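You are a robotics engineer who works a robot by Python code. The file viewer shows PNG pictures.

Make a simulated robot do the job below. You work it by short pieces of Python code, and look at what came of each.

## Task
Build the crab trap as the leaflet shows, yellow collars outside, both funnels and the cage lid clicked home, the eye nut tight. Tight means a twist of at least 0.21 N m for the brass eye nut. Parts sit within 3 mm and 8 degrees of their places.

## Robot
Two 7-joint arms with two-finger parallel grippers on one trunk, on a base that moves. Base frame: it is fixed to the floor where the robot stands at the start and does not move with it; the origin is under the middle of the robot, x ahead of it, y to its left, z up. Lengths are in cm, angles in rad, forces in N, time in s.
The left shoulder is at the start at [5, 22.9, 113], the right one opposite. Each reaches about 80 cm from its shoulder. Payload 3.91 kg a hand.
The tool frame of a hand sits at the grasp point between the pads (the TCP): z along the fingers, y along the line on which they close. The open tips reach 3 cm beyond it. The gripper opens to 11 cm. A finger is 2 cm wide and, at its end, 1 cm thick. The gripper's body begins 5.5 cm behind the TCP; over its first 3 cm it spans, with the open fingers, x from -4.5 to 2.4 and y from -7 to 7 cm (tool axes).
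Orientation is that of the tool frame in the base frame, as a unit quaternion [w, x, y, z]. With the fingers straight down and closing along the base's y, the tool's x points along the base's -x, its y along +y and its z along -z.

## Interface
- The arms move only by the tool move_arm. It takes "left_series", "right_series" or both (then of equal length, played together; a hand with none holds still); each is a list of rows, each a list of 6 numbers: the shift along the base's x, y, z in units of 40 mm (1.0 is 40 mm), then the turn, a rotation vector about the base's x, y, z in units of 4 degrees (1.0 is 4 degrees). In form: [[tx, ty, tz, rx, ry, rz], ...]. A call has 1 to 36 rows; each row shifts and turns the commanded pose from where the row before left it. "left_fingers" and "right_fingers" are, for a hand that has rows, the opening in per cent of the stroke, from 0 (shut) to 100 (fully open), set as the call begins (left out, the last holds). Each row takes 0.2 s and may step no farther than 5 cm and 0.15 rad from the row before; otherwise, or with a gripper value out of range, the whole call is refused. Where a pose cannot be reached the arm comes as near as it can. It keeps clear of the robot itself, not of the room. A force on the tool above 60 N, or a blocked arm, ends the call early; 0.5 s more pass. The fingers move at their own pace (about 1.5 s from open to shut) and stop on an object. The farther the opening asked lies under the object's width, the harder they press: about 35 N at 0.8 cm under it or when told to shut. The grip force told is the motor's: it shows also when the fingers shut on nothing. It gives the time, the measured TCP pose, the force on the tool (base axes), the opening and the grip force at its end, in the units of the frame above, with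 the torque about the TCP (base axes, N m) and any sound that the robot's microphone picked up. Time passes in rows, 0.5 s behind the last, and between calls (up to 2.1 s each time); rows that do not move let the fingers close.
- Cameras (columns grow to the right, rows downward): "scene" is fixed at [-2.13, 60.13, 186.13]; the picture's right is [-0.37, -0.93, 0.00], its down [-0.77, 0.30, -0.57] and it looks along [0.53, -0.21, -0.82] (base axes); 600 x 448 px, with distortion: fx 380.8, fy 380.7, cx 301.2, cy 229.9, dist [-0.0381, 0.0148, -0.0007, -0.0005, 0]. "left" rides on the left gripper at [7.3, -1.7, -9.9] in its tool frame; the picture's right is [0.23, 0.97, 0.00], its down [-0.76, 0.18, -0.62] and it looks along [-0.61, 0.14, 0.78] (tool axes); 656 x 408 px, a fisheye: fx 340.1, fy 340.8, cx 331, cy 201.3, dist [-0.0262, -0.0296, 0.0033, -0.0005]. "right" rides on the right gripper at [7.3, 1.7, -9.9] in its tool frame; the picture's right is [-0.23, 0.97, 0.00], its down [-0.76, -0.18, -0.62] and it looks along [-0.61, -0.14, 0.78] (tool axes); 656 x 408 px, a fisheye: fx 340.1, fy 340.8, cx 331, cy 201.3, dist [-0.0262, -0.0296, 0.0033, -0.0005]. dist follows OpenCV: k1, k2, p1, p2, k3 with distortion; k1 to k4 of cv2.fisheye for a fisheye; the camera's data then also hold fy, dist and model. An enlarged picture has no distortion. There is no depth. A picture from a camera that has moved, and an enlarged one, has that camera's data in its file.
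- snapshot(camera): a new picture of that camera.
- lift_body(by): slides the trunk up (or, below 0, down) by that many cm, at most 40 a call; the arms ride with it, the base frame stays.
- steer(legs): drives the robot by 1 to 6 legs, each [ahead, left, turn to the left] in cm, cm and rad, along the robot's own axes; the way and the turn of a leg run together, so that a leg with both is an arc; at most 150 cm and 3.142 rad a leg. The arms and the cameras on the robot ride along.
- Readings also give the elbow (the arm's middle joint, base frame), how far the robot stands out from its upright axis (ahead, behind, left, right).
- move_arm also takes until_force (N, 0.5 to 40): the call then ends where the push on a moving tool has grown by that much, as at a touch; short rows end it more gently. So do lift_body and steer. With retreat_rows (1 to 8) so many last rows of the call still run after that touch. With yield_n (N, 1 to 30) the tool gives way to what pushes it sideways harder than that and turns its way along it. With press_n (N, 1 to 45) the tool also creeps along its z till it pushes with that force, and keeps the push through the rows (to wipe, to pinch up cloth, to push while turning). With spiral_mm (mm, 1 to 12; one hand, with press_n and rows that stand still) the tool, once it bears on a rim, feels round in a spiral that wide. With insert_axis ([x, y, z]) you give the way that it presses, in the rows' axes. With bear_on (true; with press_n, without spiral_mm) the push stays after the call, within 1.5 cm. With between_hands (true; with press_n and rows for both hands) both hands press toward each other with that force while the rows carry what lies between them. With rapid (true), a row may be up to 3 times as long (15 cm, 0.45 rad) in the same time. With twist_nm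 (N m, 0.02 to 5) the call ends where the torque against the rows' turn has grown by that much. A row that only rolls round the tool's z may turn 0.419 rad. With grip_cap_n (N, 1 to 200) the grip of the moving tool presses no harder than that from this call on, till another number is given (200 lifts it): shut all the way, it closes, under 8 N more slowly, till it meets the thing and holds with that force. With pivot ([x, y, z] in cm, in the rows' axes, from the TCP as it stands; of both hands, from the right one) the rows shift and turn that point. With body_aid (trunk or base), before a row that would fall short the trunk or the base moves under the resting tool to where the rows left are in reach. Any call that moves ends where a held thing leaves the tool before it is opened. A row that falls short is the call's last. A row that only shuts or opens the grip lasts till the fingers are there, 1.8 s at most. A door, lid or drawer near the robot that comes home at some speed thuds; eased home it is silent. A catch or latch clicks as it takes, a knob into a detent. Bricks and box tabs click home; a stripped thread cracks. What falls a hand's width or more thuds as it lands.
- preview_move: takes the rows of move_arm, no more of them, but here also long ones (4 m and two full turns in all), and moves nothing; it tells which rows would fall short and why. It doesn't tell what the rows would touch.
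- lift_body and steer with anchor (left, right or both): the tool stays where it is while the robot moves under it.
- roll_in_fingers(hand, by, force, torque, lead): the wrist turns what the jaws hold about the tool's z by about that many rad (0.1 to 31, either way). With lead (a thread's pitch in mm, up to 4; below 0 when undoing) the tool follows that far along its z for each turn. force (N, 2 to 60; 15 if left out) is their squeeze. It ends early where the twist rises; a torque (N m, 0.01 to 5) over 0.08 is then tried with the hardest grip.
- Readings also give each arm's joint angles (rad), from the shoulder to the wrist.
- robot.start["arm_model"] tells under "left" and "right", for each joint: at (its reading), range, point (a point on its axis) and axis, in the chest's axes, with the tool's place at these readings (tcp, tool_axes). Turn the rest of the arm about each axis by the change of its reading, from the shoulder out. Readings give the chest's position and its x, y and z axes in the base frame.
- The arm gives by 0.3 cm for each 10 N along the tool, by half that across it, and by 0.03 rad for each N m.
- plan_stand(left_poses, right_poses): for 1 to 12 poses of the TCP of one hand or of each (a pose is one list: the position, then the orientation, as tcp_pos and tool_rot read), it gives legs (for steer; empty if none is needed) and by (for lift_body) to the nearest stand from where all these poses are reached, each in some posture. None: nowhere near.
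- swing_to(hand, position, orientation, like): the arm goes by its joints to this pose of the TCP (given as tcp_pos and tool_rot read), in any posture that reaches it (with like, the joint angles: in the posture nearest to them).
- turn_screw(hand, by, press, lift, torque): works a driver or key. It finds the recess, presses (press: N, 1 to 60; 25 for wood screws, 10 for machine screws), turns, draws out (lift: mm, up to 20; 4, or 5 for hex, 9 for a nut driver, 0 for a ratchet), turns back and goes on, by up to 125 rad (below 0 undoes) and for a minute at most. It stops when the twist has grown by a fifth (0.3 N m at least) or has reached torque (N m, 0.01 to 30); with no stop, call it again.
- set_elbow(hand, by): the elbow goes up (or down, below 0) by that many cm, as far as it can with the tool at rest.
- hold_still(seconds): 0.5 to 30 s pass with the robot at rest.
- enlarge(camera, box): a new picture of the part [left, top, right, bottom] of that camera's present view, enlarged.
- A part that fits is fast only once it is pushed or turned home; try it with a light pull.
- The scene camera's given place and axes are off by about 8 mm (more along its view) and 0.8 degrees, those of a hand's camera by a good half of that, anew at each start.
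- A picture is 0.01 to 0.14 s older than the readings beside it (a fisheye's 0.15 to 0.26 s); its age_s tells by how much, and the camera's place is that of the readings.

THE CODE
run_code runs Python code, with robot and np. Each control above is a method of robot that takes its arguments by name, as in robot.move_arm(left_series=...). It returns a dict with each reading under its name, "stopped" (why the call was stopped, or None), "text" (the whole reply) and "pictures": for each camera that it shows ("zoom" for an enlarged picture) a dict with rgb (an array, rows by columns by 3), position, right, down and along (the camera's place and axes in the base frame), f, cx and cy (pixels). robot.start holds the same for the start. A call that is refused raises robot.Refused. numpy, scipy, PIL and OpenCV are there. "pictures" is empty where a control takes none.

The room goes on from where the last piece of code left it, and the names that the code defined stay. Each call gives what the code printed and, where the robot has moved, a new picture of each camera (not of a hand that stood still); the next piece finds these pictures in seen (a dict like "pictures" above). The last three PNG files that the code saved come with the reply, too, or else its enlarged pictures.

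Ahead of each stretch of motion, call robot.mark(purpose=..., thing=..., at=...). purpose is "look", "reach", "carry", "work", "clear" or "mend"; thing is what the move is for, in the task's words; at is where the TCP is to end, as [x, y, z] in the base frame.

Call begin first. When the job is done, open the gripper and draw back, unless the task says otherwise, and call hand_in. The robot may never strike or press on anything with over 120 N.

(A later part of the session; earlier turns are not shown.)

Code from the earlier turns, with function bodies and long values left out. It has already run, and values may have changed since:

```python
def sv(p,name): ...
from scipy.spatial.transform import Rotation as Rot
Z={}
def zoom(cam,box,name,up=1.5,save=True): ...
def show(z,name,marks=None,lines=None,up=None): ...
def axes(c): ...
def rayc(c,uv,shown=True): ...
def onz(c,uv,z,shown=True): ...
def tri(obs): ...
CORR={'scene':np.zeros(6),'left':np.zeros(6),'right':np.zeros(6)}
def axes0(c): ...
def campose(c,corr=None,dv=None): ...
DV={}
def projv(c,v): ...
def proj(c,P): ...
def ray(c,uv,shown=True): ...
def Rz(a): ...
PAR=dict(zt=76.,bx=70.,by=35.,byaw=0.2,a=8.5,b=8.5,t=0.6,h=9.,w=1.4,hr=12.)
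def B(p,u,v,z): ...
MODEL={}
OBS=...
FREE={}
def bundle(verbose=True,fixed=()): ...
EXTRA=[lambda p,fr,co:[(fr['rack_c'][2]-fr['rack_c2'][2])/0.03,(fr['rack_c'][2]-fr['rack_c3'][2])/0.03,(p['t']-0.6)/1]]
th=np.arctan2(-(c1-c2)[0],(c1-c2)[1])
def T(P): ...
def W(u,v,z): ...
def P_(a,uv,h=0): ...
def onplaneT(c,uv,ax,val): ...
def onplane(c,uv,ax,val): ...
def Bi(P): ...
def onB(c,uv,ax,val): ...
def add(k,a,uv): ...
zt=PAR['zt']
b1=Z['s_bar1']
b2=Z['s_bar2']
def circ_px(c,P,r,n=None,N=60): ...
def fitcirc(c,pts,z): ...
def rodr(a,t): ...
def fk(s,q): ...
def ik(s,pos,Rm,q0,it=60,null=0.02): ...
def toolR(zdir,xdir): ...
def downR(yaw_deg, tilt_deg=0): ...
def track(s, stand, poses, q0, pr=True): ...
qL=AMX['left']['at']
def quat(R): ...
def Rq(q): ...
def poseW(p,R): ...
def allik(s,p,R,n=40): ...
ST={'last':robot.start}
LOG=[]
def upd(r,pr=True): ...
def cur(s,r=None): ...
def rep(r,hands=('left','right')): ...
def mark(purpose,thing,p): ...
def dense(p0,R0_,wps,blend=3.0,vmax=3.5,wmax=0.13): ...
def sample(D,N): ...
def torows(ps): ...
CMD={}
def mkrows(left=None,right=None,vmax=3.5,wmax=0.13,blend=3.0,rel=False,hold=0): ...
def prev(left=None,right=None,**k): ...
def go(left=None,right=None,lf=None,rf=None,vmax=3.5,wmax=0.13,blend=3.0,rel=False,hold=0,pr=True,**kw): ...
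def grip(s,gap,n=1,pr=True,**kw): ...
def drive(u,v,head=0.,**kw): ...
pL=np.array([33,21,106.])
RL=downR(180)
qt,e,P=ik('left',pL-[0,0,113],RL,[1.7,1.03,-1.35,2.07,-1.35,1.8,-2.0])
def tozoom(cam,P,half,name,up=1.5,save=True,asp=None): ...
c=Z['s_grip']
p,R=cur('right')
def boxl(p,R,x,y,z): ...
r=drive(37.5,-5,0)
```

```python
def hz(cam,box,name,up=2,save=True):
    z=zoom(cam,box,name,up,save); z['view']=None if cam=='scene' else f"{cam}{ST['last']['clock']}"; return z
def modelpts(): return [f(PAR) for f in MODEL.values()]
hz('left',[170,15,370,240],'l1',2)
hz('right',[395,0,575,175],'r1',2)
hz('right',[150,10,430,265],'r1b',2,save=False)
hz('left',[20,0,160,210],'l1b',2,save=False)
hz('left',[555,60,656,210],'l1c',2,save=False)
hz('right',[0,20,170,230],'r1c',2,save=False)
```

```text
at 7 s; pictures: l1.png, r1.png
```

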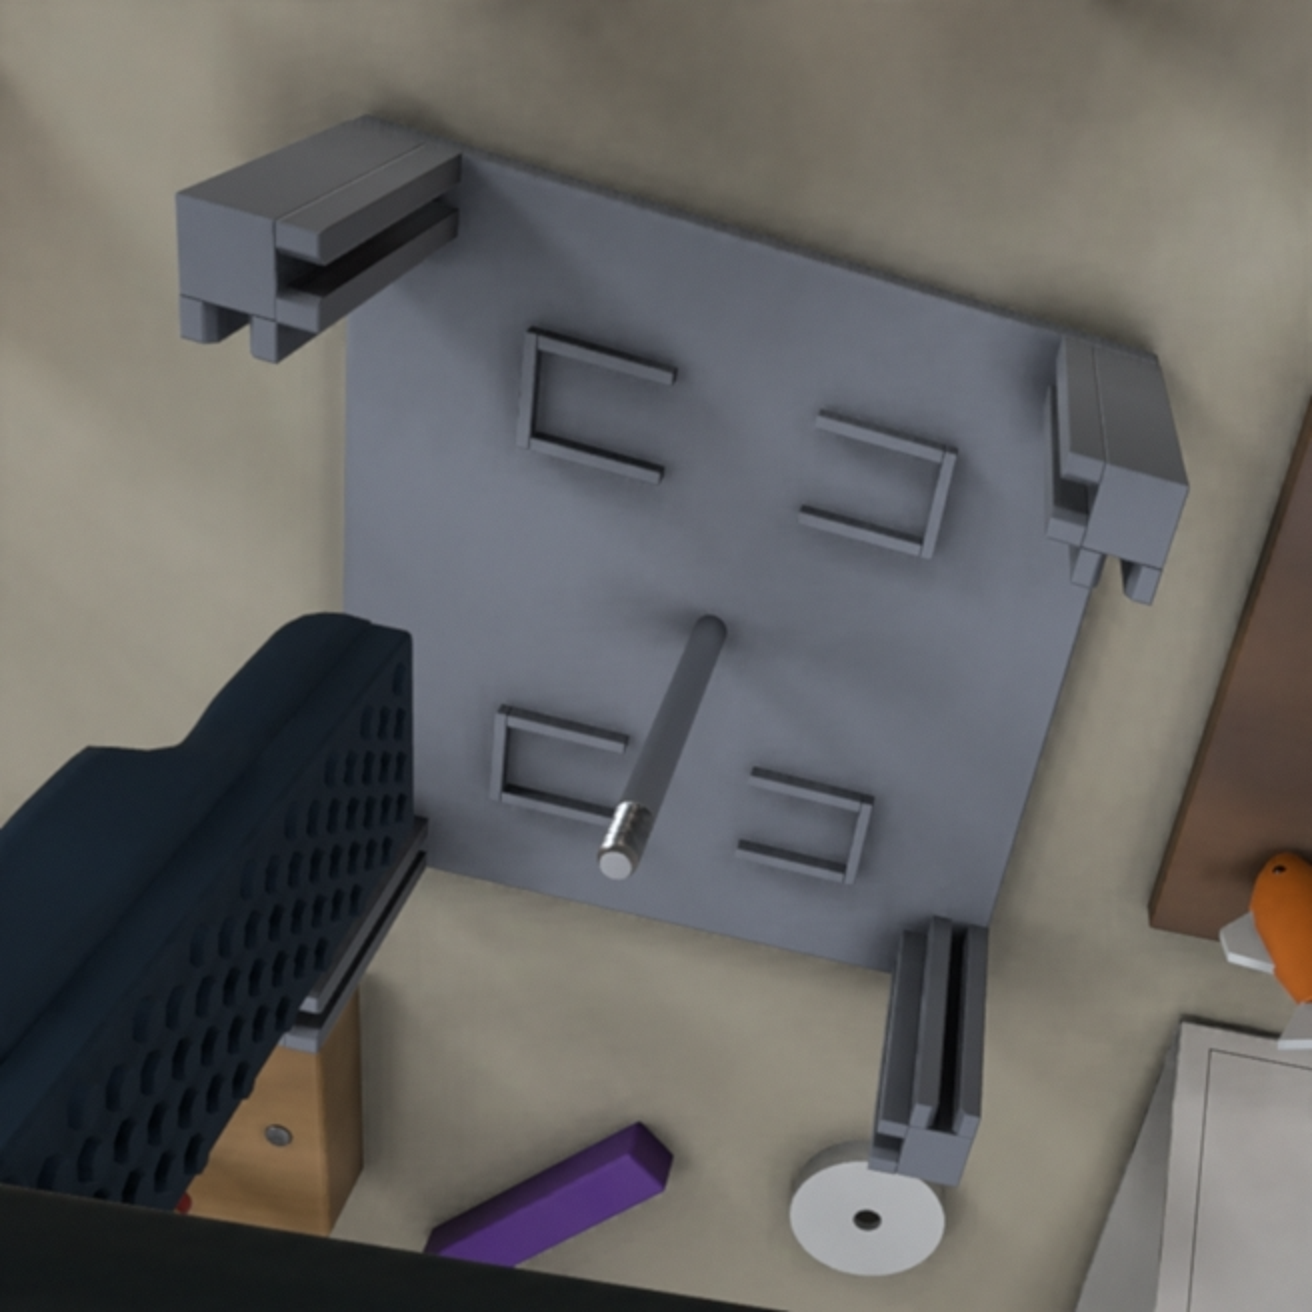

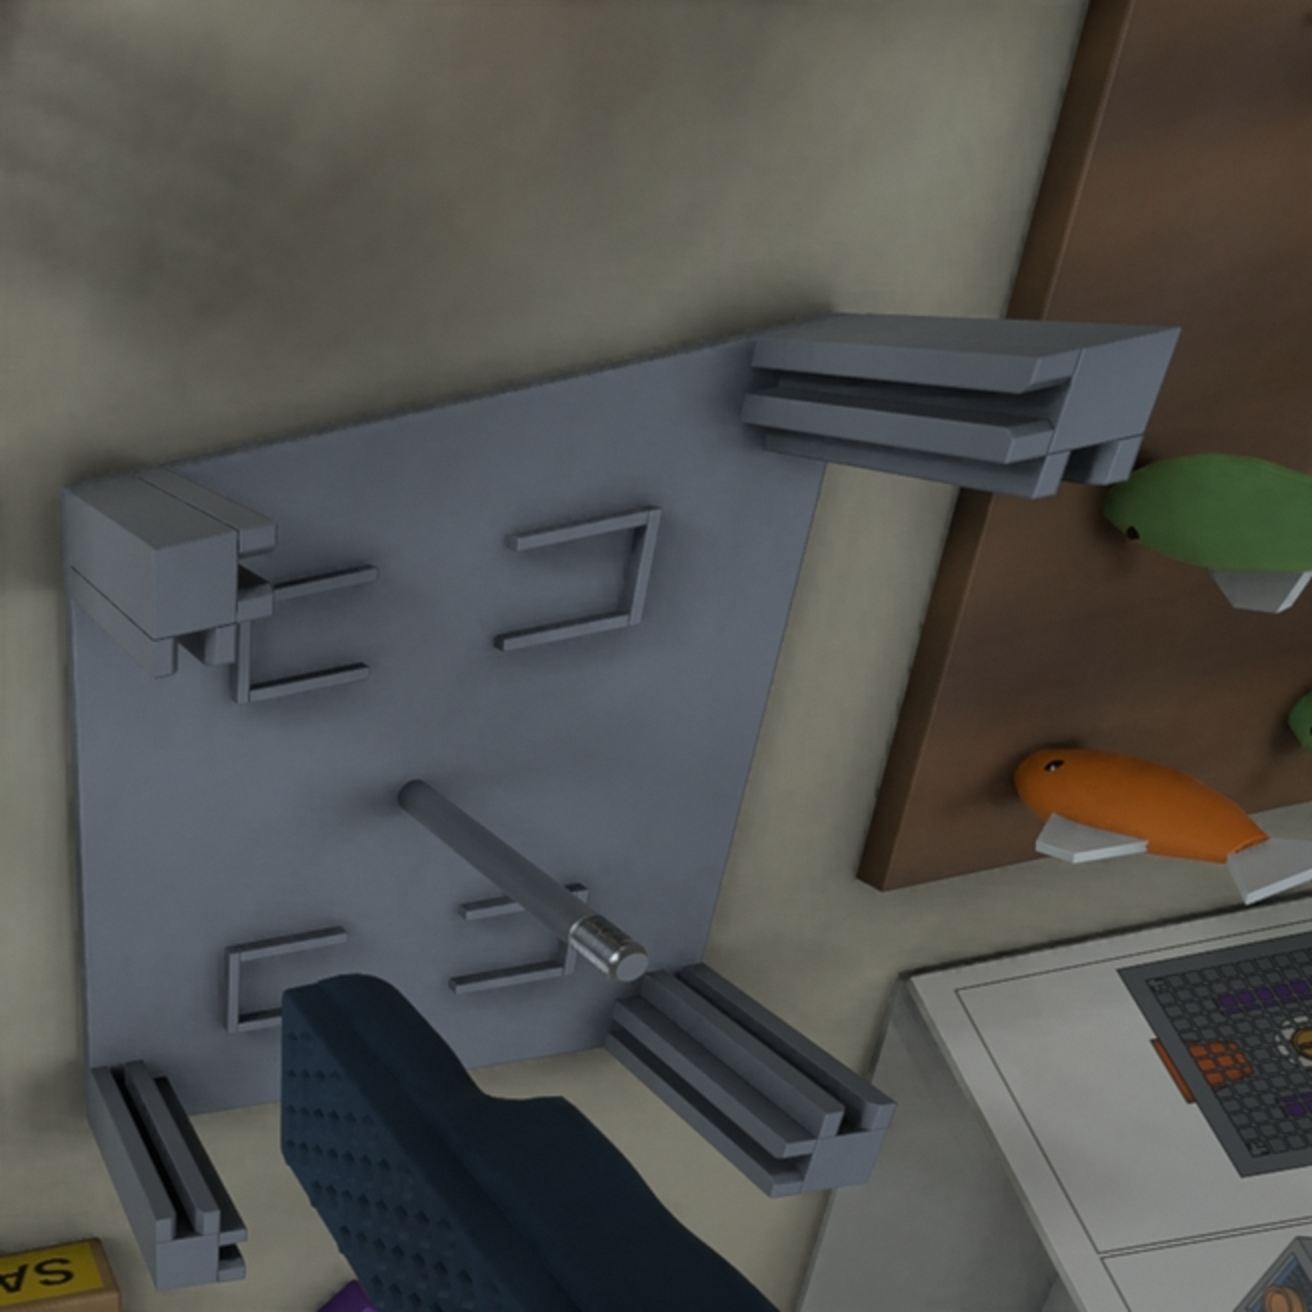

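```python
PAR.update(fo=5.85,fi=3.35,fv=4.85,fh=1.35)
for nm,su,s in [('nl',-1,1),('nr',-1,-1),('fl',1,1),('fr',1,-1)]:
    MODEL['fo_'+nm]=lambda p,su=su,s=s:B(p,su*p['fo'],s*p['fv'],p['fh'])
    MODEL['fi_'+nm]=lambda p,su=su,s=s:B(p,su*p['fi'],s*p['fv'],p['fh'])
def adds(a,d):
    for k,uv in d.items(): add(k,a,uv)
adds('l1',dict(post_nr=(177,194),postv_nr=(275,220),postu_nr=(181,295),posti_nr=(277,319),post_nl=(1187,486),postv_nl=(1105,463),posti_nl=(1083,548),postu_nl=(1162,569),rod=(616,864),post_fl=(959,1185),postv_fl=(899,1174),posti_fl=(908,1125),postu_fl=(971,1137),
  fo_nr=(526,333),fi_nr=(516,446),fo_nl=(957,455),fi_nl=(931,558),fi_fl=(874,803),fo_fl=(854,884),fi_fr=(497,711),fo_fr=(489,799),cap=(867,1219),bar1_a=(664,1190),T_bar1_b=(640,1122),T_leaf=(1182,1022),base_nl=(1157,356)))
adds('r1',dict(post_nr=(156,548),postv_nr=(237,530),postu_nr=(155,640),posti_nr=(236,623),post_nl=(1180,328),postv_nl=(1082,349),posti_nl=(1050,454),postu_nl=(1143,435),rod=(629,965),post_fl=(866,1183),postv_fl=(803,1191),posti_fl=(819,1137),postu_fl=(885,1128),
  post_fr=(158,1290),postv_fr=(217,1282),posti_fr=(218,1233),postu_fr=(157,1240),fo_nl=(662,511),fi_nl=(639,623),fi_nr=(236,703),fi_fr=(228,951),fo_fr=(227,1033),T_leaf=(905,974)))
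add('cap','s_cap',(589,424)); add('bar1_a','s_bar1',(421,646)); add('T_bar1_b','s_bar1',(550,730))
adds('s_z1',dict(fi_nr=(648,455),fo_nr=(747,562)))
bundle()
print(DV)
print('base',T(B(PAR,0,0,0)),np.degrees(PAR['byaw']-th))
for k in ['cap','bar1_a','T_bar1_b','funA_top','cup_top']: print(k,T(FREE[k]))
```

```text
cost 53.7 {'zt': (76.44, 0.305), 'bx': (72.291, 0.264), 'by': (35.997, 0.254), 'byaw': (0.296, 0.003), 'a': (8.782, 0.035), 'b': (8.784, 0.033), 't': (0.809, 0.058), 'h': (9.424, 0.05), 'w': (1.555, 0.01), 'hr': (12.46, 0.066), 'fo': (5.835, 0.029), 'fi': (3.343, 0.021), 'fv': (4.863, 0.022), 'fh': (1.393, 0.042)}
scene [ 0.011  0.001 -0.027 -0.649 -0.47   1.183] [0.002 0.002 0.003 0.258 0.3   0.353]
left [ 0.003  0.    -0.001  0.105  0.225 -0.045] [0.002 0.002 0.003 0.237 0.246 0.237]
right [-0.001 -0.001  0.    -0.23  -0.244 -0.076] [0.002 0.002 0.003 0.281 0.266 0.253]
[('rack_c', 'l0rack', 0.09)]
{'left0': array([ 0.   , -0.001, -0.   ,  0.018, -0.009, -0.009]), 'right0': array([-0.   ,  0.   ,  0.   , -0.014,  0.017,  0.001]), 'left7.0': array([ 0.   ,  0.001,  0.   , -0.014,  0.017,  0.007]), 'right7.0': array([ 0.   , -0.   , -0.   ,  0.005, -0.027, -0.004])}
base [80.083 10.414 76.44 ] -2.0964821704417127
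cap [98.658 17.499 77.346]
bar1_a [98.332 11.059 77.937]
T_bar1_b [96.983  9.895 76.445]
funA_top [61.232 14.631 81.412]
cup_top [62.425 -1.558 79.764]
at 7 s; pictures: none, as the robot has not moved
```

```python
zt=PAR['zt']
print('blades',[T(onz(Z['s_lid'],p,zt+12)) for p in [(55,468),(229,633),(141,440),(314,600)]])
hb=1.7
c=[T(onz(b1,p,zt+hb)) for p in [(421,646),(544,654),(637,197),(521,188)]]
bar1c=np.mean(c,0); d=c[2]+c[3]-c[0]-c[1]; bar1a=np.arctan2(d[1],d[0])
c=[T(onz(b2,p,zt+hb)) for p in [(722,248),(804,319),(355,524),(395,395)]]
d=(c[2]-c[1])+(c[3]-c[0]); bar2a=np.arctan2(d[1],d[0]); e2=np.array([np.cos(bar2a),np.sin(bar2a),0]); bar2c=(c[0]+c[1])/2+4.5*e2
e1=np.array([np.cos(bar1a),np.sin(bar1a),0])
print(bar1c,np.degrees(bar1a),bar2c,np.degrees(bar2a))
G1=bar1c-3.2*e1; G1[2]=zt+3.75; G2=bar2c-3.2*e2; G2[2]=zt+3.75
a1=np.degrees(bar1a); a2=np.degrees(bar2a)
Lw=[((84,15,101),downR(-95)),((94,13.5,91.5),downR(a1)),(G1-1.2*e1+[0,0,5],downR(a1))]
Rw=[((72,-40,104),downR(135)),((80,-66,101),downR(a2)),(G2+[0,0,5],downR(a2))]
prev(Lw,Rw,blend=6)
```

```text
blades [array([102.645,   3.876,  88.44 ]), array([92.877,  3.919, 88.44 ]), array([101.895,   0.773,  88.44 ]), array([92.292,  0.799, 88.44 ])]
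[100.725   7.339  78.14 ] -45.06230987249065 [ 82.539 -64.492  78.14 ] 82.06832986997956
rows 24 preview: every row is in reach
at 7 s; pictures: scene
```

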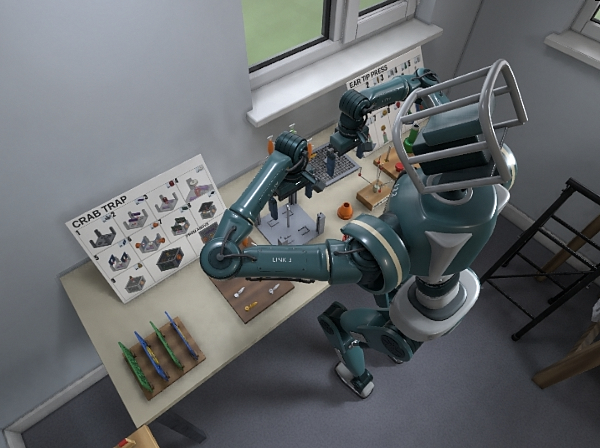

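```python
mark('reach','purple bars',G1)
r=go(Lw,Rw,lf=4.5,rf=4.5,blend=6)
```

```text
t 12.3 stopped: None chest [ 37.56   -4.958 113.34 ]
 left: p[97.64 10.31 85.28] x[ 0.705 -0.709 -0.003] z[ 0.001  0.006 -1.   ] F[-0.1 -0.1  0.6] M[ 0.01 -0.03  0.01] gap 4.55 grip 0.0 q[ 1.4   0.31 -1.54  0.92 -1.69  1.45 -0.18] el[ 72.  25. 108.]
 right: p[ 82.09 -67.51  85.34] x[0.141 0.99  0.002] z[-0.001  0.002 -1.   ] F[-0.2 -0.3 -0.2] M[ 0.02 -0.01 -0.01] gap 4.46 grip 0.1 q[ 1.27  1.22 -1.44  0.88 -1.55  1.39 -1.76] el[ 55. -56. 110.]
 | left joints allow a turn about the tool's z of: [2.793, -3.142] / right joints allow a turn about the tool's z of: [4.712, -1.222]
at 12 s; pictures: scene, right, left
```

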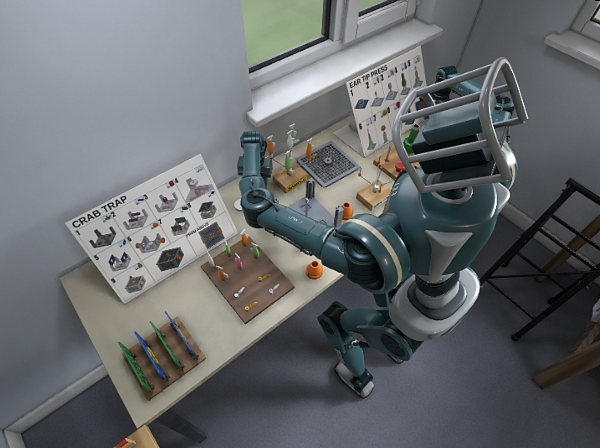

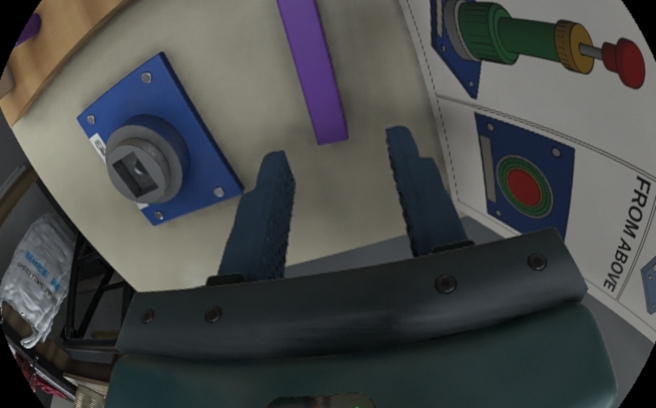

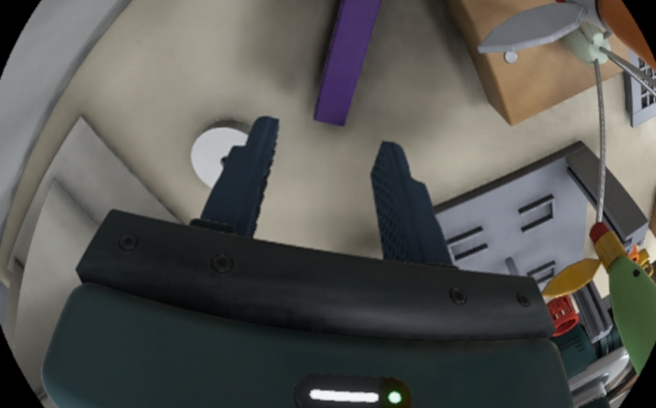

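```python
z=hz('left',[220,0,440,220],'l2',1.5)
z=hz('right',[220,0,440,220],'r2',1.5)
z=hz('left',[430,0,656,300],'l2b',1.5)
```

```text
at 12 s; pictures: l2.png, r2.png, l2b.png
```

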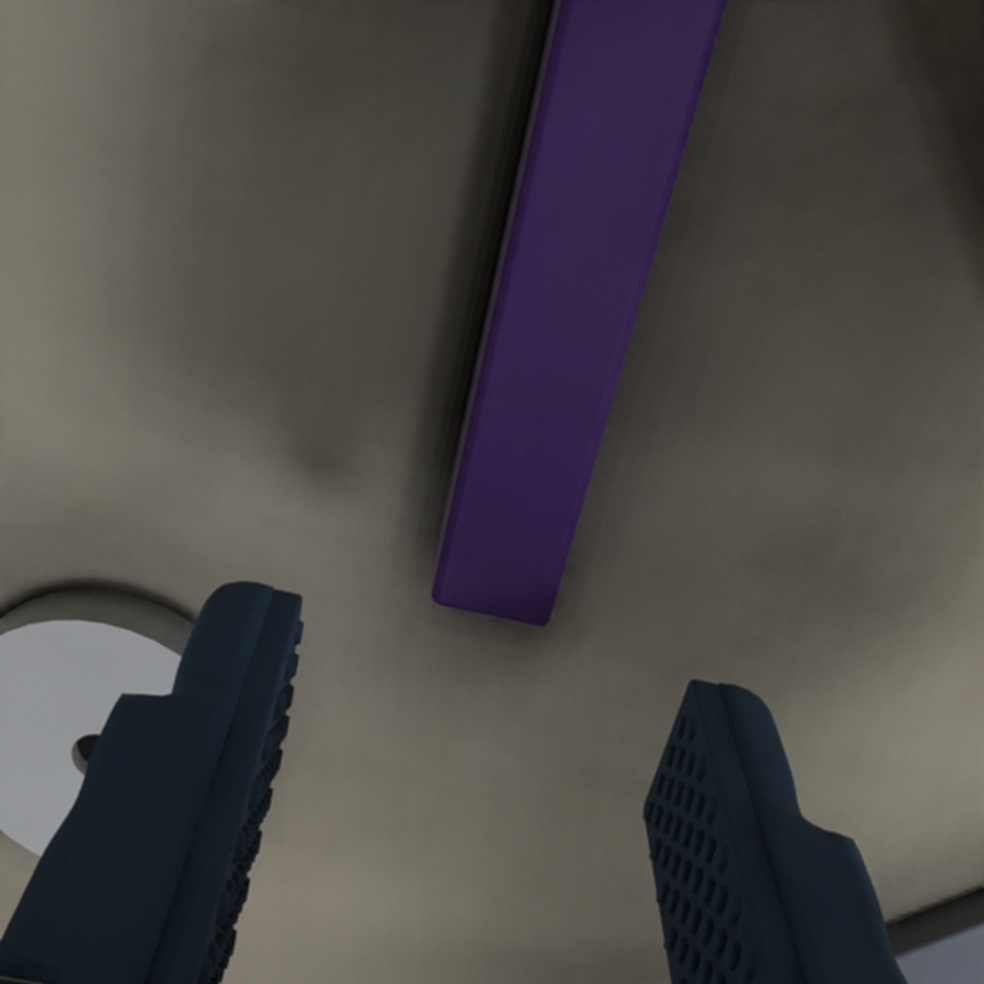

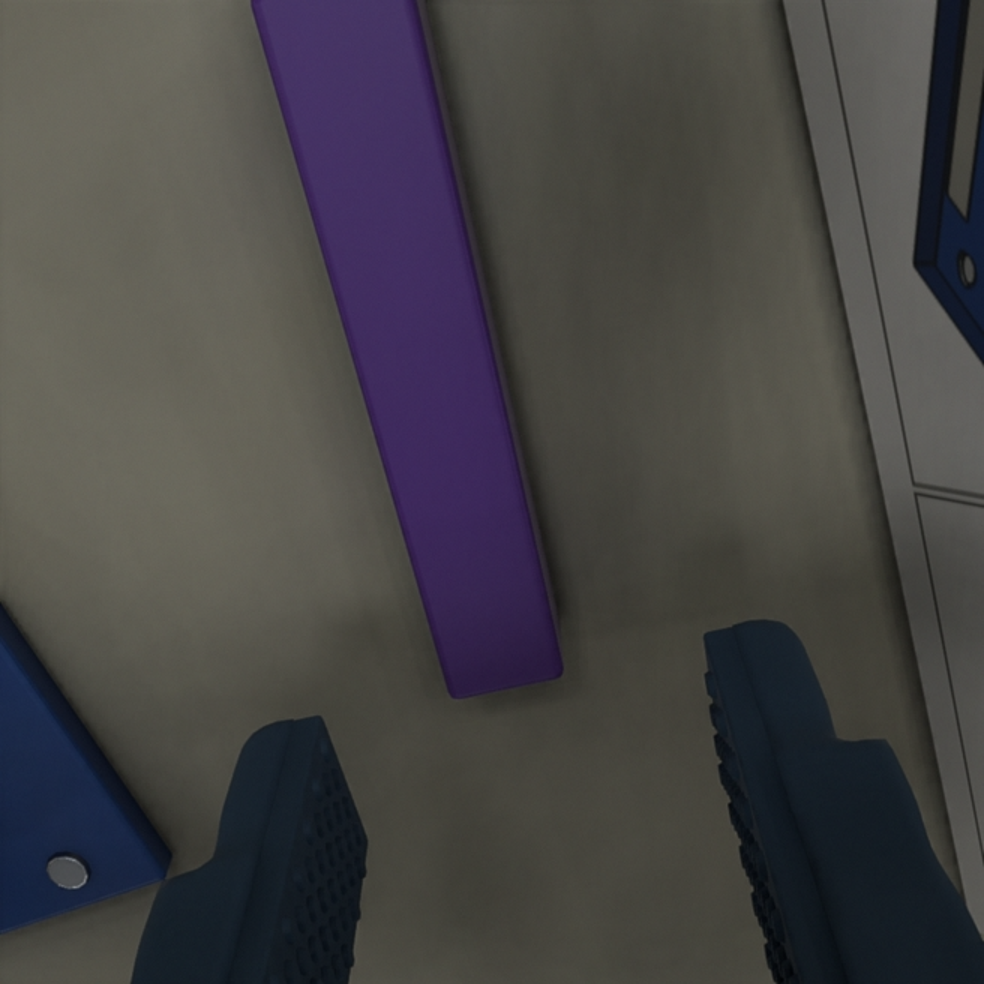

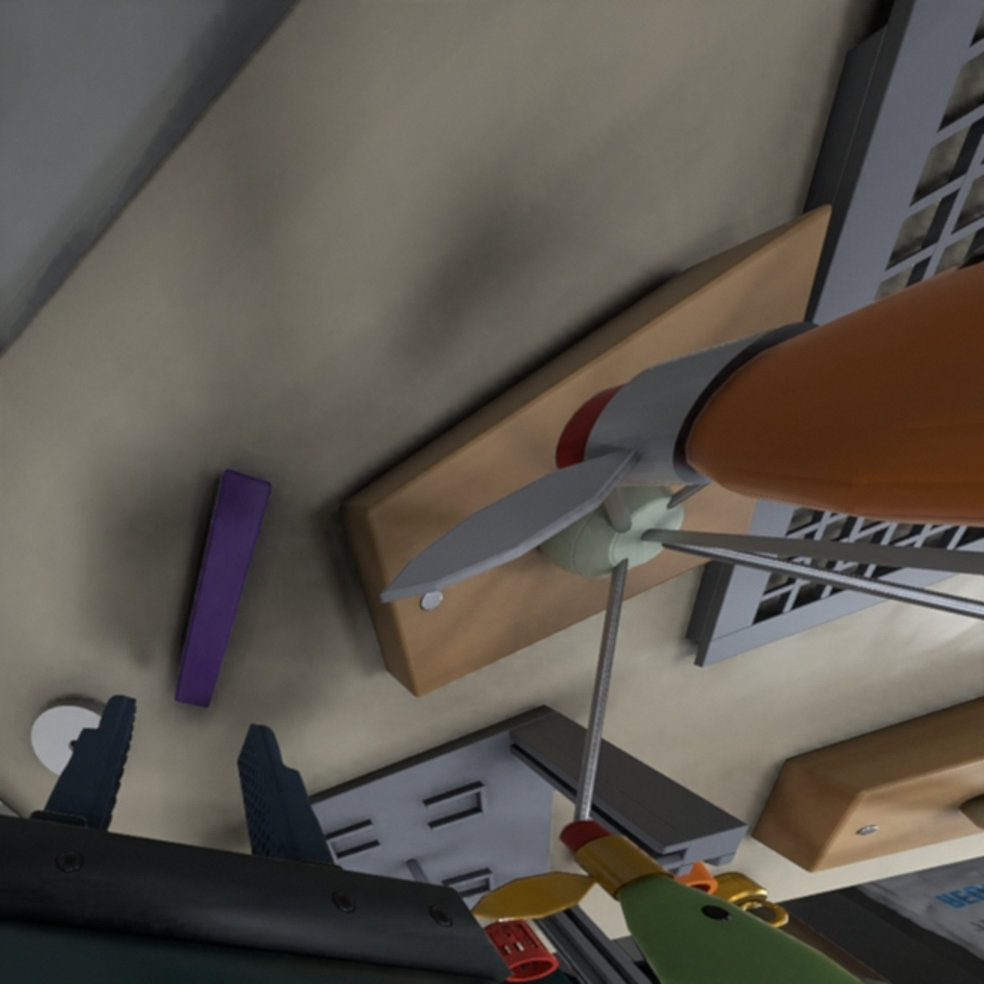

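```python
ang=np.arctan2(0.2274,0.9738)
MOUNT={}
for s,sg in (('left',1),('right',-1)):
    rt=np.array([sg*0.2280,0.9737,0]); al=np.array([-0.6069,sg*0.1421,0.7820]); rt/=np.linalg.norm(rt); al-=rt*(al@rt); al/=np.linalg.norm(al)
    MOUNT[s]=(np.array([7.3,-sg*1.71,-9.9]),np.array([rt,np.cross(al,rt),al]).T)
def toolpose(c):
    # tool pose (world) implied by a hand picture, with the view's own correction
    o,R=campose(c); k=CORR[c['cam']]; pm,Rm=MOUNT[c['cam']]
    Rt=R@(Rm@Rot.from_rotvec(k[:3]).as_matrix()).T
    return o-Rt@(pm+Rm@k[3:]),Rt
def toolray(c,uv,co=None):
    k=(co or CORR)[c['cam']]; pm,Rm=MOUNT[c['cam']]
    return pm+Rm@k[3:], Rm@Rot.from_rotvec(k[:3]).as_matrix()@rayc(c,uv)
def ontool(c,uv,ax,val):
    o,d=toolray(c,uv); return o+d*(val-o[ax])/d[ax]
for nm,s in (('l2','left'),('r2','right')):
    p,R=toolpose(Z[nm]); print(T(p)-cur(s)[0], Rot.from_matrix(Rz(-th)@R@cur(s)[1].T).as_rotvec())
FOBS=[('l2',(302,597),1,-1,4.5),('l2',(692,680),1,1,4.5),('l2',(644,812),-1,1,4.5),('r2',(321,716),1,-1,4.5),('r2',(367,843),-1,-1,4.5),('r2',(704,635),1,1,4.5),
      ('l1',(411,632),1,-1,11),('r1',(283,993),1,1,11),('r1',(282,1158),-1,1,11)]
for a,uv,sx,sy,g in FOBS: print(a,sx,sy,ontool(Z[a],uv,2,3.0))
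PAR.update(xf=1.0,zf=3.0,gf=0.0)
def fres(p,fr,co):
    r=[(p['zf']-3.0)/0.06,p['gf']/0.1]
    for a,uv,sx,sy,g in FOBS:
        o,d=toolray(Z[a],uv,co); P=np.array([sx*p['xf'],sy*(g/2+p['gf']),p['zf']]); r+=list(np.cross(P-o,d)/0.04)
    return r
EXTRA.append(fres)
adds('l2',dict(bar1_a=(434,602),bar1_c=(549,627)))
add('bar1_c','s_bar1',(544,654))
adds('l2b',dict(bar1_d=(272,483),bar1_e=(226,469),fo_fr=(480,782),fi_fr=(483,813),post_fr=(747,825),sscrew=(431,600),base_fr=(545,706),lid_fl=(697,665)))
add('bar1_d','s_bar1',(637,197)); add('bar1_e','s_bar1',(521,188)); add('sscrew','s_bar1',(1068,249)); add('sscrew','l1',(278,1135))
del OBS['lid_fl']
adds('r2',dict(bar2_a=(560,679),bar2_b=(451,699),escrew3=(69,873))); add('bar2_a','s_bar2',(722,248)); add('bar2_b','s_bar2',(804,319)); add('escrew3','s_right',(738,328))
bundle()
zt=PAR['zt']; print('base',T(B(PAR,0,0,0)),np.degrees(PAR['byaw']-th))
for k in ['cap','bar1_a','bar1_c','bar1_d','bar1_e','bar2_a','bar2_b']: print(k,T(FREE[k]))
bt=tri([(Z['l2b'],(383,598)),(Z['s_lid'],(55,468))]); print('blade',T(bt[0]),bt[1])
```

```text
[ 0.011  0.034 -0.007] [ 0.001  0.001 -0.001]
[ 0.001 -0.068 -0.146] [-0.     0.001  0.002]
l2 1 -1 [ 0.874 -2.333  3.   ]
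l2 1 1 [0.889 2.233 3.   ]
l2 -1 1 [-1.013  2.245  3.   ]
r2 1 -1 [ 0.869 -2.154  3.   ]
r2 -1 -1 [-1.003 -2.163  3.   ]
r2 1 1 [0.876 2.333 3.   ]
l1 1 -1 [ 0.891 -5.458  3.   ]
r1 1 1 [0.884 5.473 3.   ]
r1 -1 1 [-1.029  5.485  3.   ]
cost 963.0 {'zt': (75.691, 0.14), 'bx': (72.919, 0.095), 'by': (36.204, 0.075), 'byaw': (0.293, 0.002), 'a': (8.919, 0.024), 'b': (8.918, 0.022), 't': (0.791, 0.062), 'h': (9.53, 0.044), 'w': (1.58, 0.009), 'hr': (12.609, 0.058), 'fo': (5.92, 0.024), 'fi': (3.396, 0.019), 'fv': (4.945, 0.017), 'fh': (1.396, 0.044), 'xf': (0.926, 0.018), 'zf': (2.99, 0.059), 'gf': (-0.075, 0.03)}
scene [ 0.011  0.002 -0.024 -1.204 -0.449  0.167] [0.002 0.001 0.002 0.204 0.226 0.296]
left [ 0.003 -0.006  0.001  0.222  0.141  0.312] [0.002 0.002 0.002 0.039 0.056 0.137]
right [-0.    -0.004  0.002 -0.241 -0.307  0.071] [0.002 0.002 0.002 0.037 0.054 0.131]
[('base_nr', 's_z1', 0.08), ('rod', 'r0', 0.13), ('post_fr', 'l2b', 0.34), ('brd', 's_all', 0.2), ('postv_fl', 'l1', 0.12), ('fi_fr', 'l2b', 1.57), ('fo_fr', 'l1', 0.09), ('fo_fr', 'l2b', 1.8), ('bar1_a', 'l1', 0.76), ('bar1_a', 's_bar1', 0.09), ('bar1_c', 'l2', 0.13), ('bar1_c', 's_bar1', 0.29), ('bar1_d', 'l2b', 0.3), ('bar1_d', 's_bar1', 0.41), ('sscrew', 'l2b', 2.88), ('sscrew', 's_bar1', 0.1), ('sscrew', 'l1', 0.62), ('base_fr', 'l2b', 1.92)]
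base [80.745 10.405 75.691] -2.2939337968692124
cap [99.564 17.567 76.663]
bar1_a [97.439 11.972 79.558]
bar1_c [96.439 11.004 79.591]
bar1_d [100.684   6.154  82.232]
bar1_e [101.574   7.042  82.298]
bar2_a [ 82.374 -68.62   78.748]
bar2_b [ 80.746 -68.43   78.644]
blade [100.634   6.348  91.322] [0.67, 0.67]
at 12 s; pictures: none, as the robot has not moved
```

```python
def drop(a):
    for k in list(OBS):
        OBS[k]=[o for o in OBS[k] if o[0]!=a]
        if len(OBS[k])==0 or (len(OBS[k])==1 and k not in MODEL): del OBS[k]; FREE.pop(k,None)
drop('l2b')
bundle()
zt=PAR['zt']; print('base',T(B(PAR,0,0,0)),np.degrees(PAR['byaw']-th))
for k in ['cap','bar1_a','bar1_c','bar2_a','bar2_b','sscrew']: print(k,T(FREE[k]))
print({a:(b if a!='rgb' else b.shape) for a,b in Z['l2b'].items()})
for k in ['bar1_a','bar1_c','sscrew','cap']: print(k,(proj(Z['l2b'],FREE[k])+.5)*1.5)
for k in ['post_fr','fo_fr','fi_fr','base_fr']: print(k,(proj(Z['l2b'],MODEL[k](PAR))+.5)*1.5)
```

```text
cost 58.8 {'zt': (76.791, 0.15), 'bx': (72.011, 0.087), 'by': (35.926, 0.044), 'byaw': (0.296, 0.002), 'a': (8.771, 0.019), 'b': (8.775, 0.018), 't': (0.809, 0.058), 'h': (9.421, 0.04), 'w': (1.553, 0.009), 'hr': (12.455, 0.054), 'fo': (5.83, 0.022), 'fi': (3.34, 0.018), 'fv': (4.858, 0.016), 'fh': (1.397, 0.042), 'xf': (0.972, 0.018), 'zf': (3.016, 0.06), 'gf': (0.064, 0.028)}
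scene [ 0.011  0.001 -0.026 -0.531 -0.557  0.898] [0.002 0.001 0.001 0.177 0.207 0.209]
left [ 0.003  0.    -0.001  0.16   0.226 -0.423] [0.002 0.002 0.002 0.034 0.055 0.123]
right [-0.001 -0.001  0.    -0.323 -0.239 -0.508] [0.002 0.002 0.002 0.035 0.053 0.124]
[]
base [79.796 10.439 76.791] -2.104303926328251
cap [98.331 17.521 77.717]
bar1_a [97.829 11.162 78.523]
bar1_c [96.599  9.919 78.55 ]
bar2_a [ 82.289 -68.675  78.735]
bar2_b [ 80.631 -68.438  78.689]
sscrew [96.961  0.074 80.027]
{'position': array([96.24, 39.91, 95.15]), 'right': array([-0.225, -0.974, -0.006]), 'down': array([-0.761,  0.172,  0.626]), 'along': array([-0.608,  0.146, -0.78 ]), 'f': 245.7, 'cx': 129.0, 'cy': 526.7, 'age_s': 0.208, 'rgb': (656, 656, 3), 'up': 1.5, 'cam': 'left', 'view': 'left12.3', '_R': array([[-0.225, -0.761, -0.608],
       [-0.974,  0.171,  0.146],
       [-0.007,  0.626, -0.78 ]])}
bar1_a [175.592 701.16 ]
bar1_c [209.739 708.646]
sscrew [431.3   591.787]
cap [ 77.697 743.377]
post_fr [520.172 861.384]
fo_fr [362.283 809.951]
fi_fr [371.783 834.403]
base_fr [409.186 736.065]
at 12 s; pictures: none, as the robot has not moved
```

```python
def baselines(p=None):
    p=p or PAR; a,b,h,t,w=p['a'],p['b'],p['h'],p['t'],p['w']; L=[[B(p,a,b,t),B(p,a,-b,t),B(p,-a,-b,t),B(p,-a,b,t),B(p,a,b,t)],[B(p,0,0,t),B(p,0,0,p['hr'])]]
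    for su in (1,-1):
        for s in (1,-1):
            L.append([B(p,su*a,s*b,h),B(p,su*(a-w),s*b,h),B(p,su*(a-w),s*(b-w),h),B(p,su*a,s*(b-w),h),B(p,su*a,s*b,h),B(p,su*a,s*b,0)])
        L.append([B(p,su*5.6,4.6,p['fh']),B(p,su*3.6,4.6,p['fh']),B(p,su*3.6,-4.6,p['fh']),B(p,su*5.6,-4.6,p['fh']),B(p,su*5.6,4.6,p['fh'])])
    return L
z=hz('scene',[235,140,375,260],'s3',2,save=False); show(z,'s3',lines=baselines())
print(LOG[-1]['text'])
```

```text
clock: 12.3
left_tcp_pos: [88.92, 41.63, 85.28]
left_tool_rot: [-0.003, 0.974, -0.226, -0.001]
left_ft_force: [-0.1, -0.1, 0.6]
left_moment: [0.02, -0.02, 0.01]
left_finger_gap: 4.55
left_gripper_force: 0.0
left_joint angles: [1.396, 0.307, -1.543, 0.915, -1.693, 1.452, -0.18]
left_elbow: [59.88, 47.44, 108.04]
right_tcp_pos: [99.64, -37.0, 85.34]
right_tool_rot: [-0.001, 0.636, 0.771, 0.0]
right_ft_force: [-0.1, -0.3, -0.2]
right_moment: [0.02, 0.0, -0.01]
right_finger_gap: 4.46
right_gripper_force: 0.1
right_joint angles: [1.267, 1.215, -1.438, 0.885, -1.553, 1.388, -1.765]
right_elbow: [70.17, -35.04, 110.02]
left joints allow a turn about the tool's z of: [2.793, -3.142]
right joints allow a turn about the tool's z of: [4.712, -1.222]
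trunk travel left (down, up): [-35.0, 15.3]
robot x, y, heading: [37.22, 7.61, 0.336]
stands out: [69.2, 29.5, 36.6, 67.6]
chest position: [37.12, 7.58, 113.34]
chest axes: [[0.9436, 0.3311, 0.0], [-0.3311, 0.9436, 0.0], [0.0, 0.0, 1.0]]
at 12 s; pictures: s3.png
```

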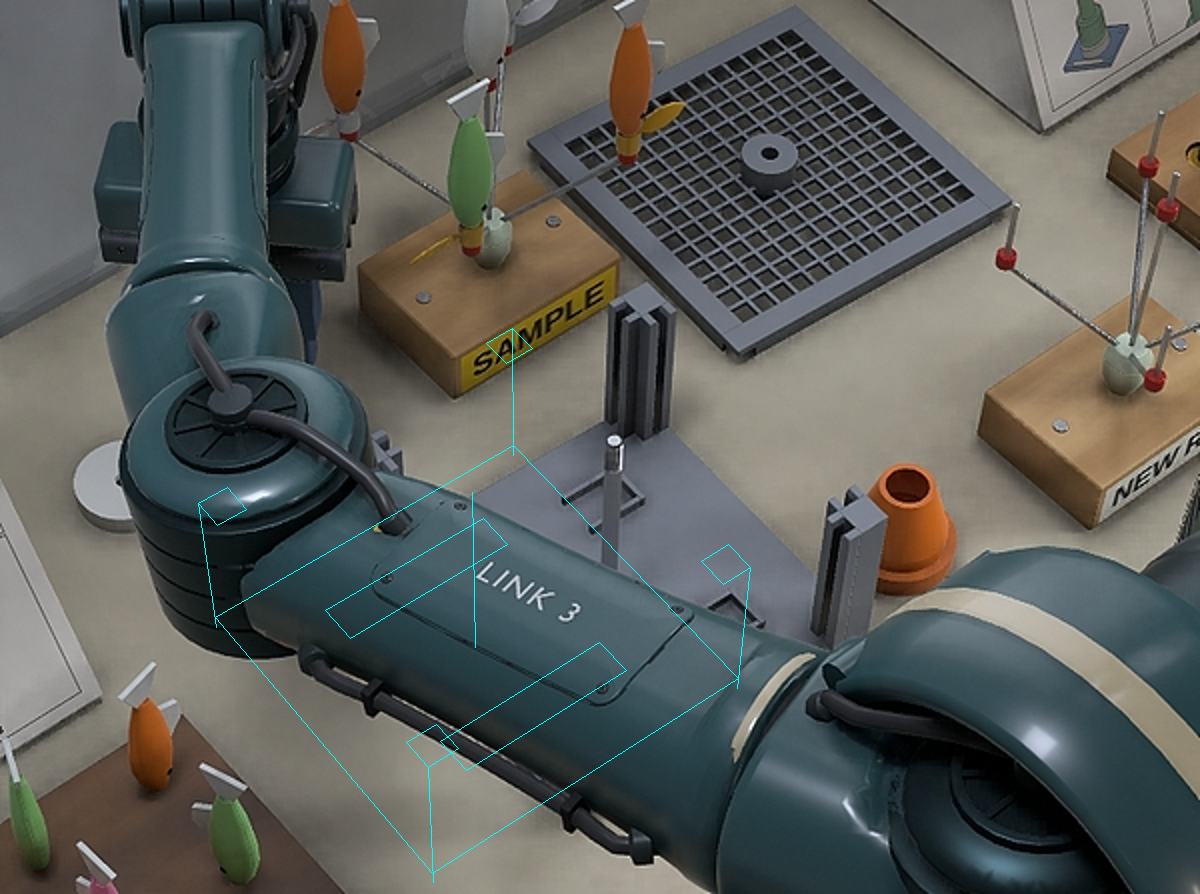

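```python
M0=dict(MODEL)
def newbase(tag,init=None):
    init=init or (PAR['bx'],PAR['by'],PAR['byaw'])
    PAR['bx'+tag],PAR['by'+tag],PAR['byaw'+tag]=init
    for k,f in M0.items():
        MODEL[k+'@'+tag]=lambda p,f=f,tag=tag:f({**p,'bx':p['bx'+tag],'by':p['by'+tag],'byaw':p['byaw'+tag]})
def BP(tag): return {**PAR,'bx':PAR['bx'+tag],'by':PAR['by'+tag],'byaw':PAR['byaw'+tag]}
def addb(a,tag,d): adds(a,{k+'@'+tag:v for k,v in d.items()})
w=W(77,4,0); newbase('1',(w[0],w[1],0.3))
addb('s3','1',dict(post_fr=(645,281),posti_fr=(639,316),rod=(614,441),post_nr=(887,518)))
addb('l2b','1',dict(post_fr=(747,825),base_fr=(545,706),fo_fr=(480,782)))
adds('l2b',dict(bar1_d=(272,483),bar1_e=(226,469),sscrew=(431,600))); add('bar1_d','s_bar1',(637,197)); add('bar1_e','s_bar1',(521,188))
bundle()
zt=PAR['zt']; PB=BP('1'); print('base now',T(B(PB,0,0,0)),np.degrees(PB['byaw']-th))
for k in ['cap','bar1_a','bar1_c','bar1_d','bar1_e','bar2_a','bar2_b']: print(k,T(FREE[k]))
bt=tri([(Z['l2b'],(383,598)),(Z['s_lid'],(55,468))]); print('blade',T(bt[0]),bt[1])
print('funB',T(onz(Z['s3'],(908,485),zt+5)),T(onz(Z['s_fun'],(663,100),zt+5)),'boss',T(onz(Z['s3'],(770,153),zt+2.8)),T(onz(Z['s_lid'],(734,479),zt+2.8)))
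```

```text
cost 66.0 {'zt': (76.878, 0.12), 'bx': (71.955, 0.056), 'by': (35.919, 0.044), 'byaw': (0.296, 0.001), 'a': (8.763, 0.017), 'b': (8.767, 0.015), 't': (0.799, 0.058), 'h': (9.408, 0.038), 'w': (1.552, 0.008), 'hr': (12.437, 0.051), 'fo': (5.829, 0.021), 'fi': (3.336, 0.017), 'fv': (4.854, 0.015), 'fh': (1.372, 0.04), 'xf': (0.975, 0.017), 'zf': (3.017, 0.06), 'gf': (0.073, 0.024), 'bx1': (72.604, 0.065), 'by1': (29.09, 0.061), 'byaw1': (0.288, 0.005)}
scene [ 0.01   0.001 -0.027 -0.509 -0.618  0.926] [0.002 0.001 0.001 0.167 0.199 0.201]
left [ 0.003  0.    -0.002  0.16   0.23  -0.463] [0.002 0.002 0.002 0.033 0.053 0.102]
right [-0.    -0.001  0.    -0.329 -0.231 -0.553] [0.002 0.002 0.002 0.034 0.053 0.111]
[('funA_top', 'r0', 0.11), ('fo_nl', 'r1', 0.08), ('fo_fr@1', 'l2b', 0.22)]
base now [78.124  3.784 76.878] -2.5361237903384772
cap [98.249 17.532 77.795]
bar1_a [97.835 11.142 78.494]
bar1_c [96.603  9.892 78.517]
bar1_d [102.93    3.571  78.474]
bar1_e [104.139   4.803  78.484]
bar2_a [ 82.288 -68.676  78.723]
bar2_b [ 80.627 -68.435  78.683]
blade [101.587   4.344  89.604] [0.0, 0.0]
funB [71.953 -9.444 81.878] [71.953 -9.411 81.878] boss [ 93.903 -20.593  79.678] [ 93.892 -20.556  79.678]
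at 12 s; pictures: none, as the robot has not moved
```

```python
c=[T(FREE[k]) for k in ['bar1_a','bar1_c','bar1_d','bar1_e']]; bar1c=np.mean(c,0)
bar2c=(T(FREE['bar2_a'])+T(FREE['bar2_b']))/2+4.5*e2
G1=bar1c-3.3*e1; G1[2]=zt+3.8; G2=bar2c-3.3*e2; G2[2]=zt+3.8
print(G1,G2)
mark('reach','purple bars',G1)
r=go([(G1,downR(a1))],[(G2,downR(a2))],vmax=1.2,until_force=6)
if not r['stopped']:
    r=upd(robot.move_arm(left_series=[[0.]*6],right_series=[[0.]*6],left_fingers=0,right_fingers=0))
```

```text
[98.046  9.688 80.678] [ 81.623 -67.367  80.678]
t 14.9 stopped: None chest [ 37.534  -4.79  112.88 ]
 left: p[98.23  9.71 80.5 ] x[ 0.705 -0.709 -0.003] z[-0.006 -0.001 -1.   ] F[-0.6 -0.5  0.6] M[-0.01 -0.02  0.01] gap 4.55 grip 0.1 q[ 1.33  0.24 -1.56  0.78 -1.7   1.38 -0.24] el[ 72.  24. 106.]
 right: p[ 81.69 -67.43  80.66] x[ 0.14   0.99  -0.002] z[ 0.007 -0.003 -1.   ] F[-0.2  0.2  0.6] M[-0.02  0.03  0.01] gap 4.46 grip 0.0 q[ 1.24  1.19 -1.56  0.86 -1.47  1.26 -1.78] el[ 55. -56. 109.]
 | left joints allow a turn about the tool's z of: [2.618, -3.142] / right joints allow a turn about the tool's z of: [4.712, -1.222]
t 15.7 stopped: None chest [ 37.537  -4.781 112.89 ]
 left: p[98.22  9.73 80.52] x[ 0.706 -0.708  0.003] z[-0.    -0.004 -1.   ] F[-0.8 -0.1  0.3] M[ 0.03 -0.02  0.  ] gap 1.75 grip 34.9 q[ 1.33  0.24 -1.55  0.79 -1.7   1.38 -0.23] el[ 72.  24. 106.]
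 right: p[ 81.7  -67.44  80.68] x[ 0.14   0.99  -0.002] z[ 0.004 -0.002 -1.   ] F[ 0.7 -0.4  0.2] M[ 0.01 -0.03 -0.02] gap 1.73 grip 35.3 q[ 1.24  1.19 -1.56  0.86 -1.47  1.26 -1.78] el[ 55. -56. 109.]
 | left joints allow a turn about the tool's z of: [2.618, -3.142] / right joints allow a turn about the tool's z of: [4.712, -1.222]
at 16 s; pictures: scene, right, left
```

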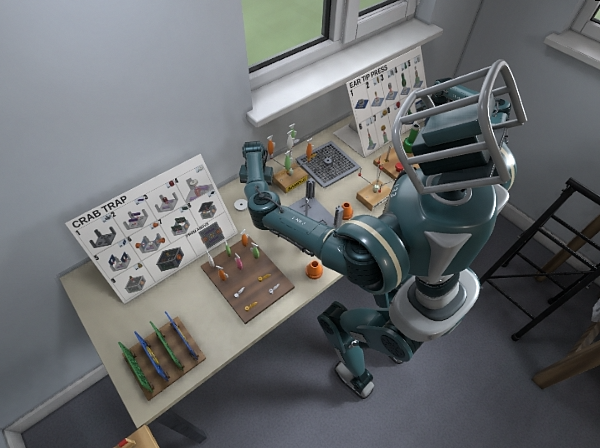

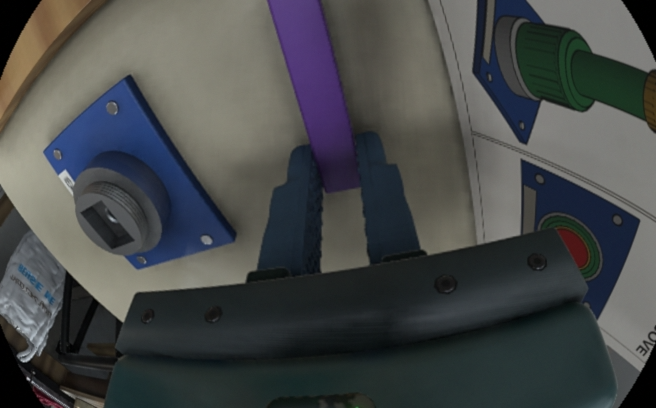

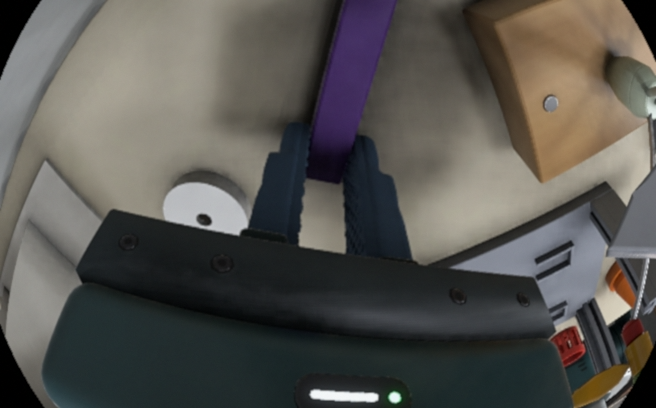

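```python
def boxpts(x,y,z,step=1.0):
    g=[np.linspace(a,b,max(2,int(np.ceil(abs(b-a)/step))+1)) for a,b in (x,y,z)]
    P=np.array(np.meshgrid(*g,indexing='ij')).reshape(3,-1).T
    on=np.zeros(len(P),bool)
    for i in range(3): on|=np.isclose(P[:,i],g[i][0])|np.isclose(P[:,i],g[i][-1])
    return P[on]
def cylpts(r,z0,z1,c=(0,0),step=1.0):
    t=np.linspace(0,2*np.pi,int(2*np.pi*r/step)+6); return np.array([[c[0]+r*np.cos(a),c[1]+r*np.sin(a),z] for a in t for z in np.linspace(z0,z1,int(abs(z1-z0)/step)+2)])
def handpts(s,gap):
    g=gap/2; D={}
    D['finger']=np.vstack([boxpts((-1,1),(k*g,k*(g+1.0)),(1,3),0.5) for k in (1,-1)]+[boxpts((-1.4,1.4),(k*g,k*(g+1.5)),(-5.5,1),0.7) for k in (1,-1)])
    D['body']=np.vstack([boxpts((-2.4,2.4),(-6,6),(-11,-5.5),0.7),boxpts((-4.5,-2.4),(-3.5,3.5),(-11,-5.5),0.7)])
    D['wrist']=np.vstack([cylpts(4.6,-11,-14),cylpts(6.5,-14,-24)])
    sg=-1 if s=='left' else 1
    D['cam']=np.vstack([boxpts((6.1,10.4),(sg*1.9-2.1,sg*1.9+2.1),(-13,-8.5)),boxpts((3,6),(sg*1.1-1,sg*1.1+1),(-13.5,-10.5))])
    return D
def sd_box(P,c,h,yaw=0.):
    q=np.abs((P-np.asarray(c))@Rz(yaw))-np.asarray(h); return np.linalg.norm(np.maximum(q,0),axis=1)+np.minimum(q.max(1),0)
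def sd_cap(P,a,b,r):
    a=np.asarray(a,float);b=np.asarray(b,float);t=np.clip((P-a)@(b-a)/((b-a)@(b-a)),0,1); return np.linalg.norm(P-a-t[:,None]*(b-a),axis=1)-r
def Bt(u,v,z): return T(B(PB,u,v,z))
def byawT(): return PB['byaw']-th
EXTRAOBS={}
def obstacles():
    O={}
    for nm,su,s in [('nl',-1,1),('nr',-1,-1),('fl',1,1),('fr',1,-1)]:
        O['post'+nm]=lambda P,su=su,s=s:sd_box(P,Bt(su*7.7,s*7.7,4.7),(1.1,1.1,4.7),byawT())
    O['rod']=lambda P:sd_cap(P,Bt(0,0,0),Bt(0,0,12.05),0.4)
    for i,(u,v) in enumerate([(101.8,0.8),(92.2,0.8),(92.2,-8.8),(101.8,-9.1)]): O[f'sfish{i}']=lambda P,u=u,v=v:sd_cap(P,(u,v,88),(u,v,97.5),1.4)
    O['sfishc']=lambda P:sd_cap(P,(97,-4.2,80),(97,-4.2,99.5),1.4)
    O['blade0']=lambda P:sd_cap(P,(101.8,0.8,89),(101.6,4.3,89.6),0.5); O['blade1']=lambda P:sd_cap(P,(92.2,0.8,89),(92.0,4.3,89.6),0.5)
    O['blade2']=lambda P:sd_cap(P,(92.2,-8.8,89),(92.0,-12.4,89.6),0.5); O['blade3']=lambda P:sd_cap(P,(101.8,-9.1,89),(101.8,-12.7,89.6),0.5)
    O['sblock']=lambda P:sd_box(P,(97,-4.1,78.4),(4,5.5,1.5))
    O['newrig']=lambda P:np.minimum(sd_box(P,(71.1,-23.4,87),(5.4,5.4,7.5)),sd_box(P,(70.9,-23,78.4),(4,5.5,1.5)))
    O['tube']=lambda P:sd_cap(P,(78.6,-51.3,79),(78.6,-51.3,90.5),2.2)
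    O['earboard']=lambda P:sd_box(P,(70,-45.5,80),(12,11,5))
    for i,(u,v) in enumerate([(83.1,26.4),(76.7,26.4),(76.7,32.8),(83,33),(76.7,39.2),(83,39.3)]): O[f'fish{i}']=lambda P,u=u,v=v:sd_cap(P,(u,v,78),(u,v,84.5),1.8)
    def leaf(P,v0,v1,u0):
        d=np.array([0.5,0,0.866]); n=np.array([-0.866,0,0.5]); Q=P-np.array([u0,(v0+v1)/2,zt])-15.3*d
        return sd_box(np.c_[Q@n,Q[:,1],Q@d],(0,0,0),(0.3,(v1-v0)/2,15.3))
    O['leafC']=lambda P:leaf(P,25.1,67.2,88.7); O['leafE']=lambda P:leaf(P,-77.8,-35.3,88)
    O['sill']=lambda P:sd_box(P,(110,-47,101.3),(4.5,50.2,1.8)); O['wall']=lambda P:111-P[:,0]
    O['chest']=lambda P:sd_box(P,T(ST['last']['chest position'])+[2,0,-2],(11,12,16))-4
    O.update(EXTRAOBS)
    return O
def check(left=None,right=None,lg=4,rg=4,lheld=None,rheld=None,lim=2.0,blend=3.0,start=None,**k):
    O=obstacles()
    for s,w,g,held in (('left',left,lg,lheld),('right',right,rg,rheld)):
        if w is None: continue
        p,R=start or cur(s); D=dense(p,R,w,blend,1.5,0.1); ps=sample(D,int(D[1][-1])+3)
        H=handpts(s,g)
        if held is not None: H['held']=held
        nm=np.concatenate([[k]*len(v) for k,v in H.items()]); HP=np.vstack(list(H.values())); best={}
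        for p,R in ps:
            P=HP@R.T+p
            for o,f in O.items():
                d=f(P); i=d.argmin()
                if d[i]<best.get(o,(1e9,))[0]: best[o]=(d[i],nm[i],p)
        print(s,'close:',[(o,round(float(d),1),str(n),[round(float(x)) for x in p]) for o,(d,n,p) in best.items() if d<lim])
barL=boxpts((-1.4,7.7),(-0.9,0.9),(2,3.7),0.5); barR=boxpts((-1.3,7.8),(-0.9,0.9),(2.1,3.8),0.5)
by=np.degrees(byawT()); pL,_=cur('left'); pR,_=cur('right')
HL=Bt(4.6,3.15,0.8+3.65+2.5)
Lw=[(pL-1.0*e1+[0,0,5],downR(a1),2),((94,14.5,92.5),downR(a1),4),((85,14,93),downR(-88),4),(HL+[0,0,7],downR(by-90),3),(HL,downR(by-90))]
Rw=[(pR+[0,0,8],downR(a2)),((76,-64,102),downR(a2),6),((68,-28,102),downR(by+90))]
check(Lw,Rw,1.8,1.8,barL,barR); prev(Lw,Rw,vmax=2.8)
```

```text
left close: [('postfl', 1.5, 'held', [83, 9, 91]), ('rod', 0.5, 'body', [83, 7, 84]), ('sfish0', 1.8, 'wrist', [98, 10, 81]), ('blade0', 0.8, 'cam', [98, 10, 81]), ('blade1', 1.8, 'body', [98, 10, 84]), ('sill', 1.1, 'cam', [97, 11, 86])]
right close: []
rows 23 preview: every row is in reach
at 16 s; pictures: scene
```

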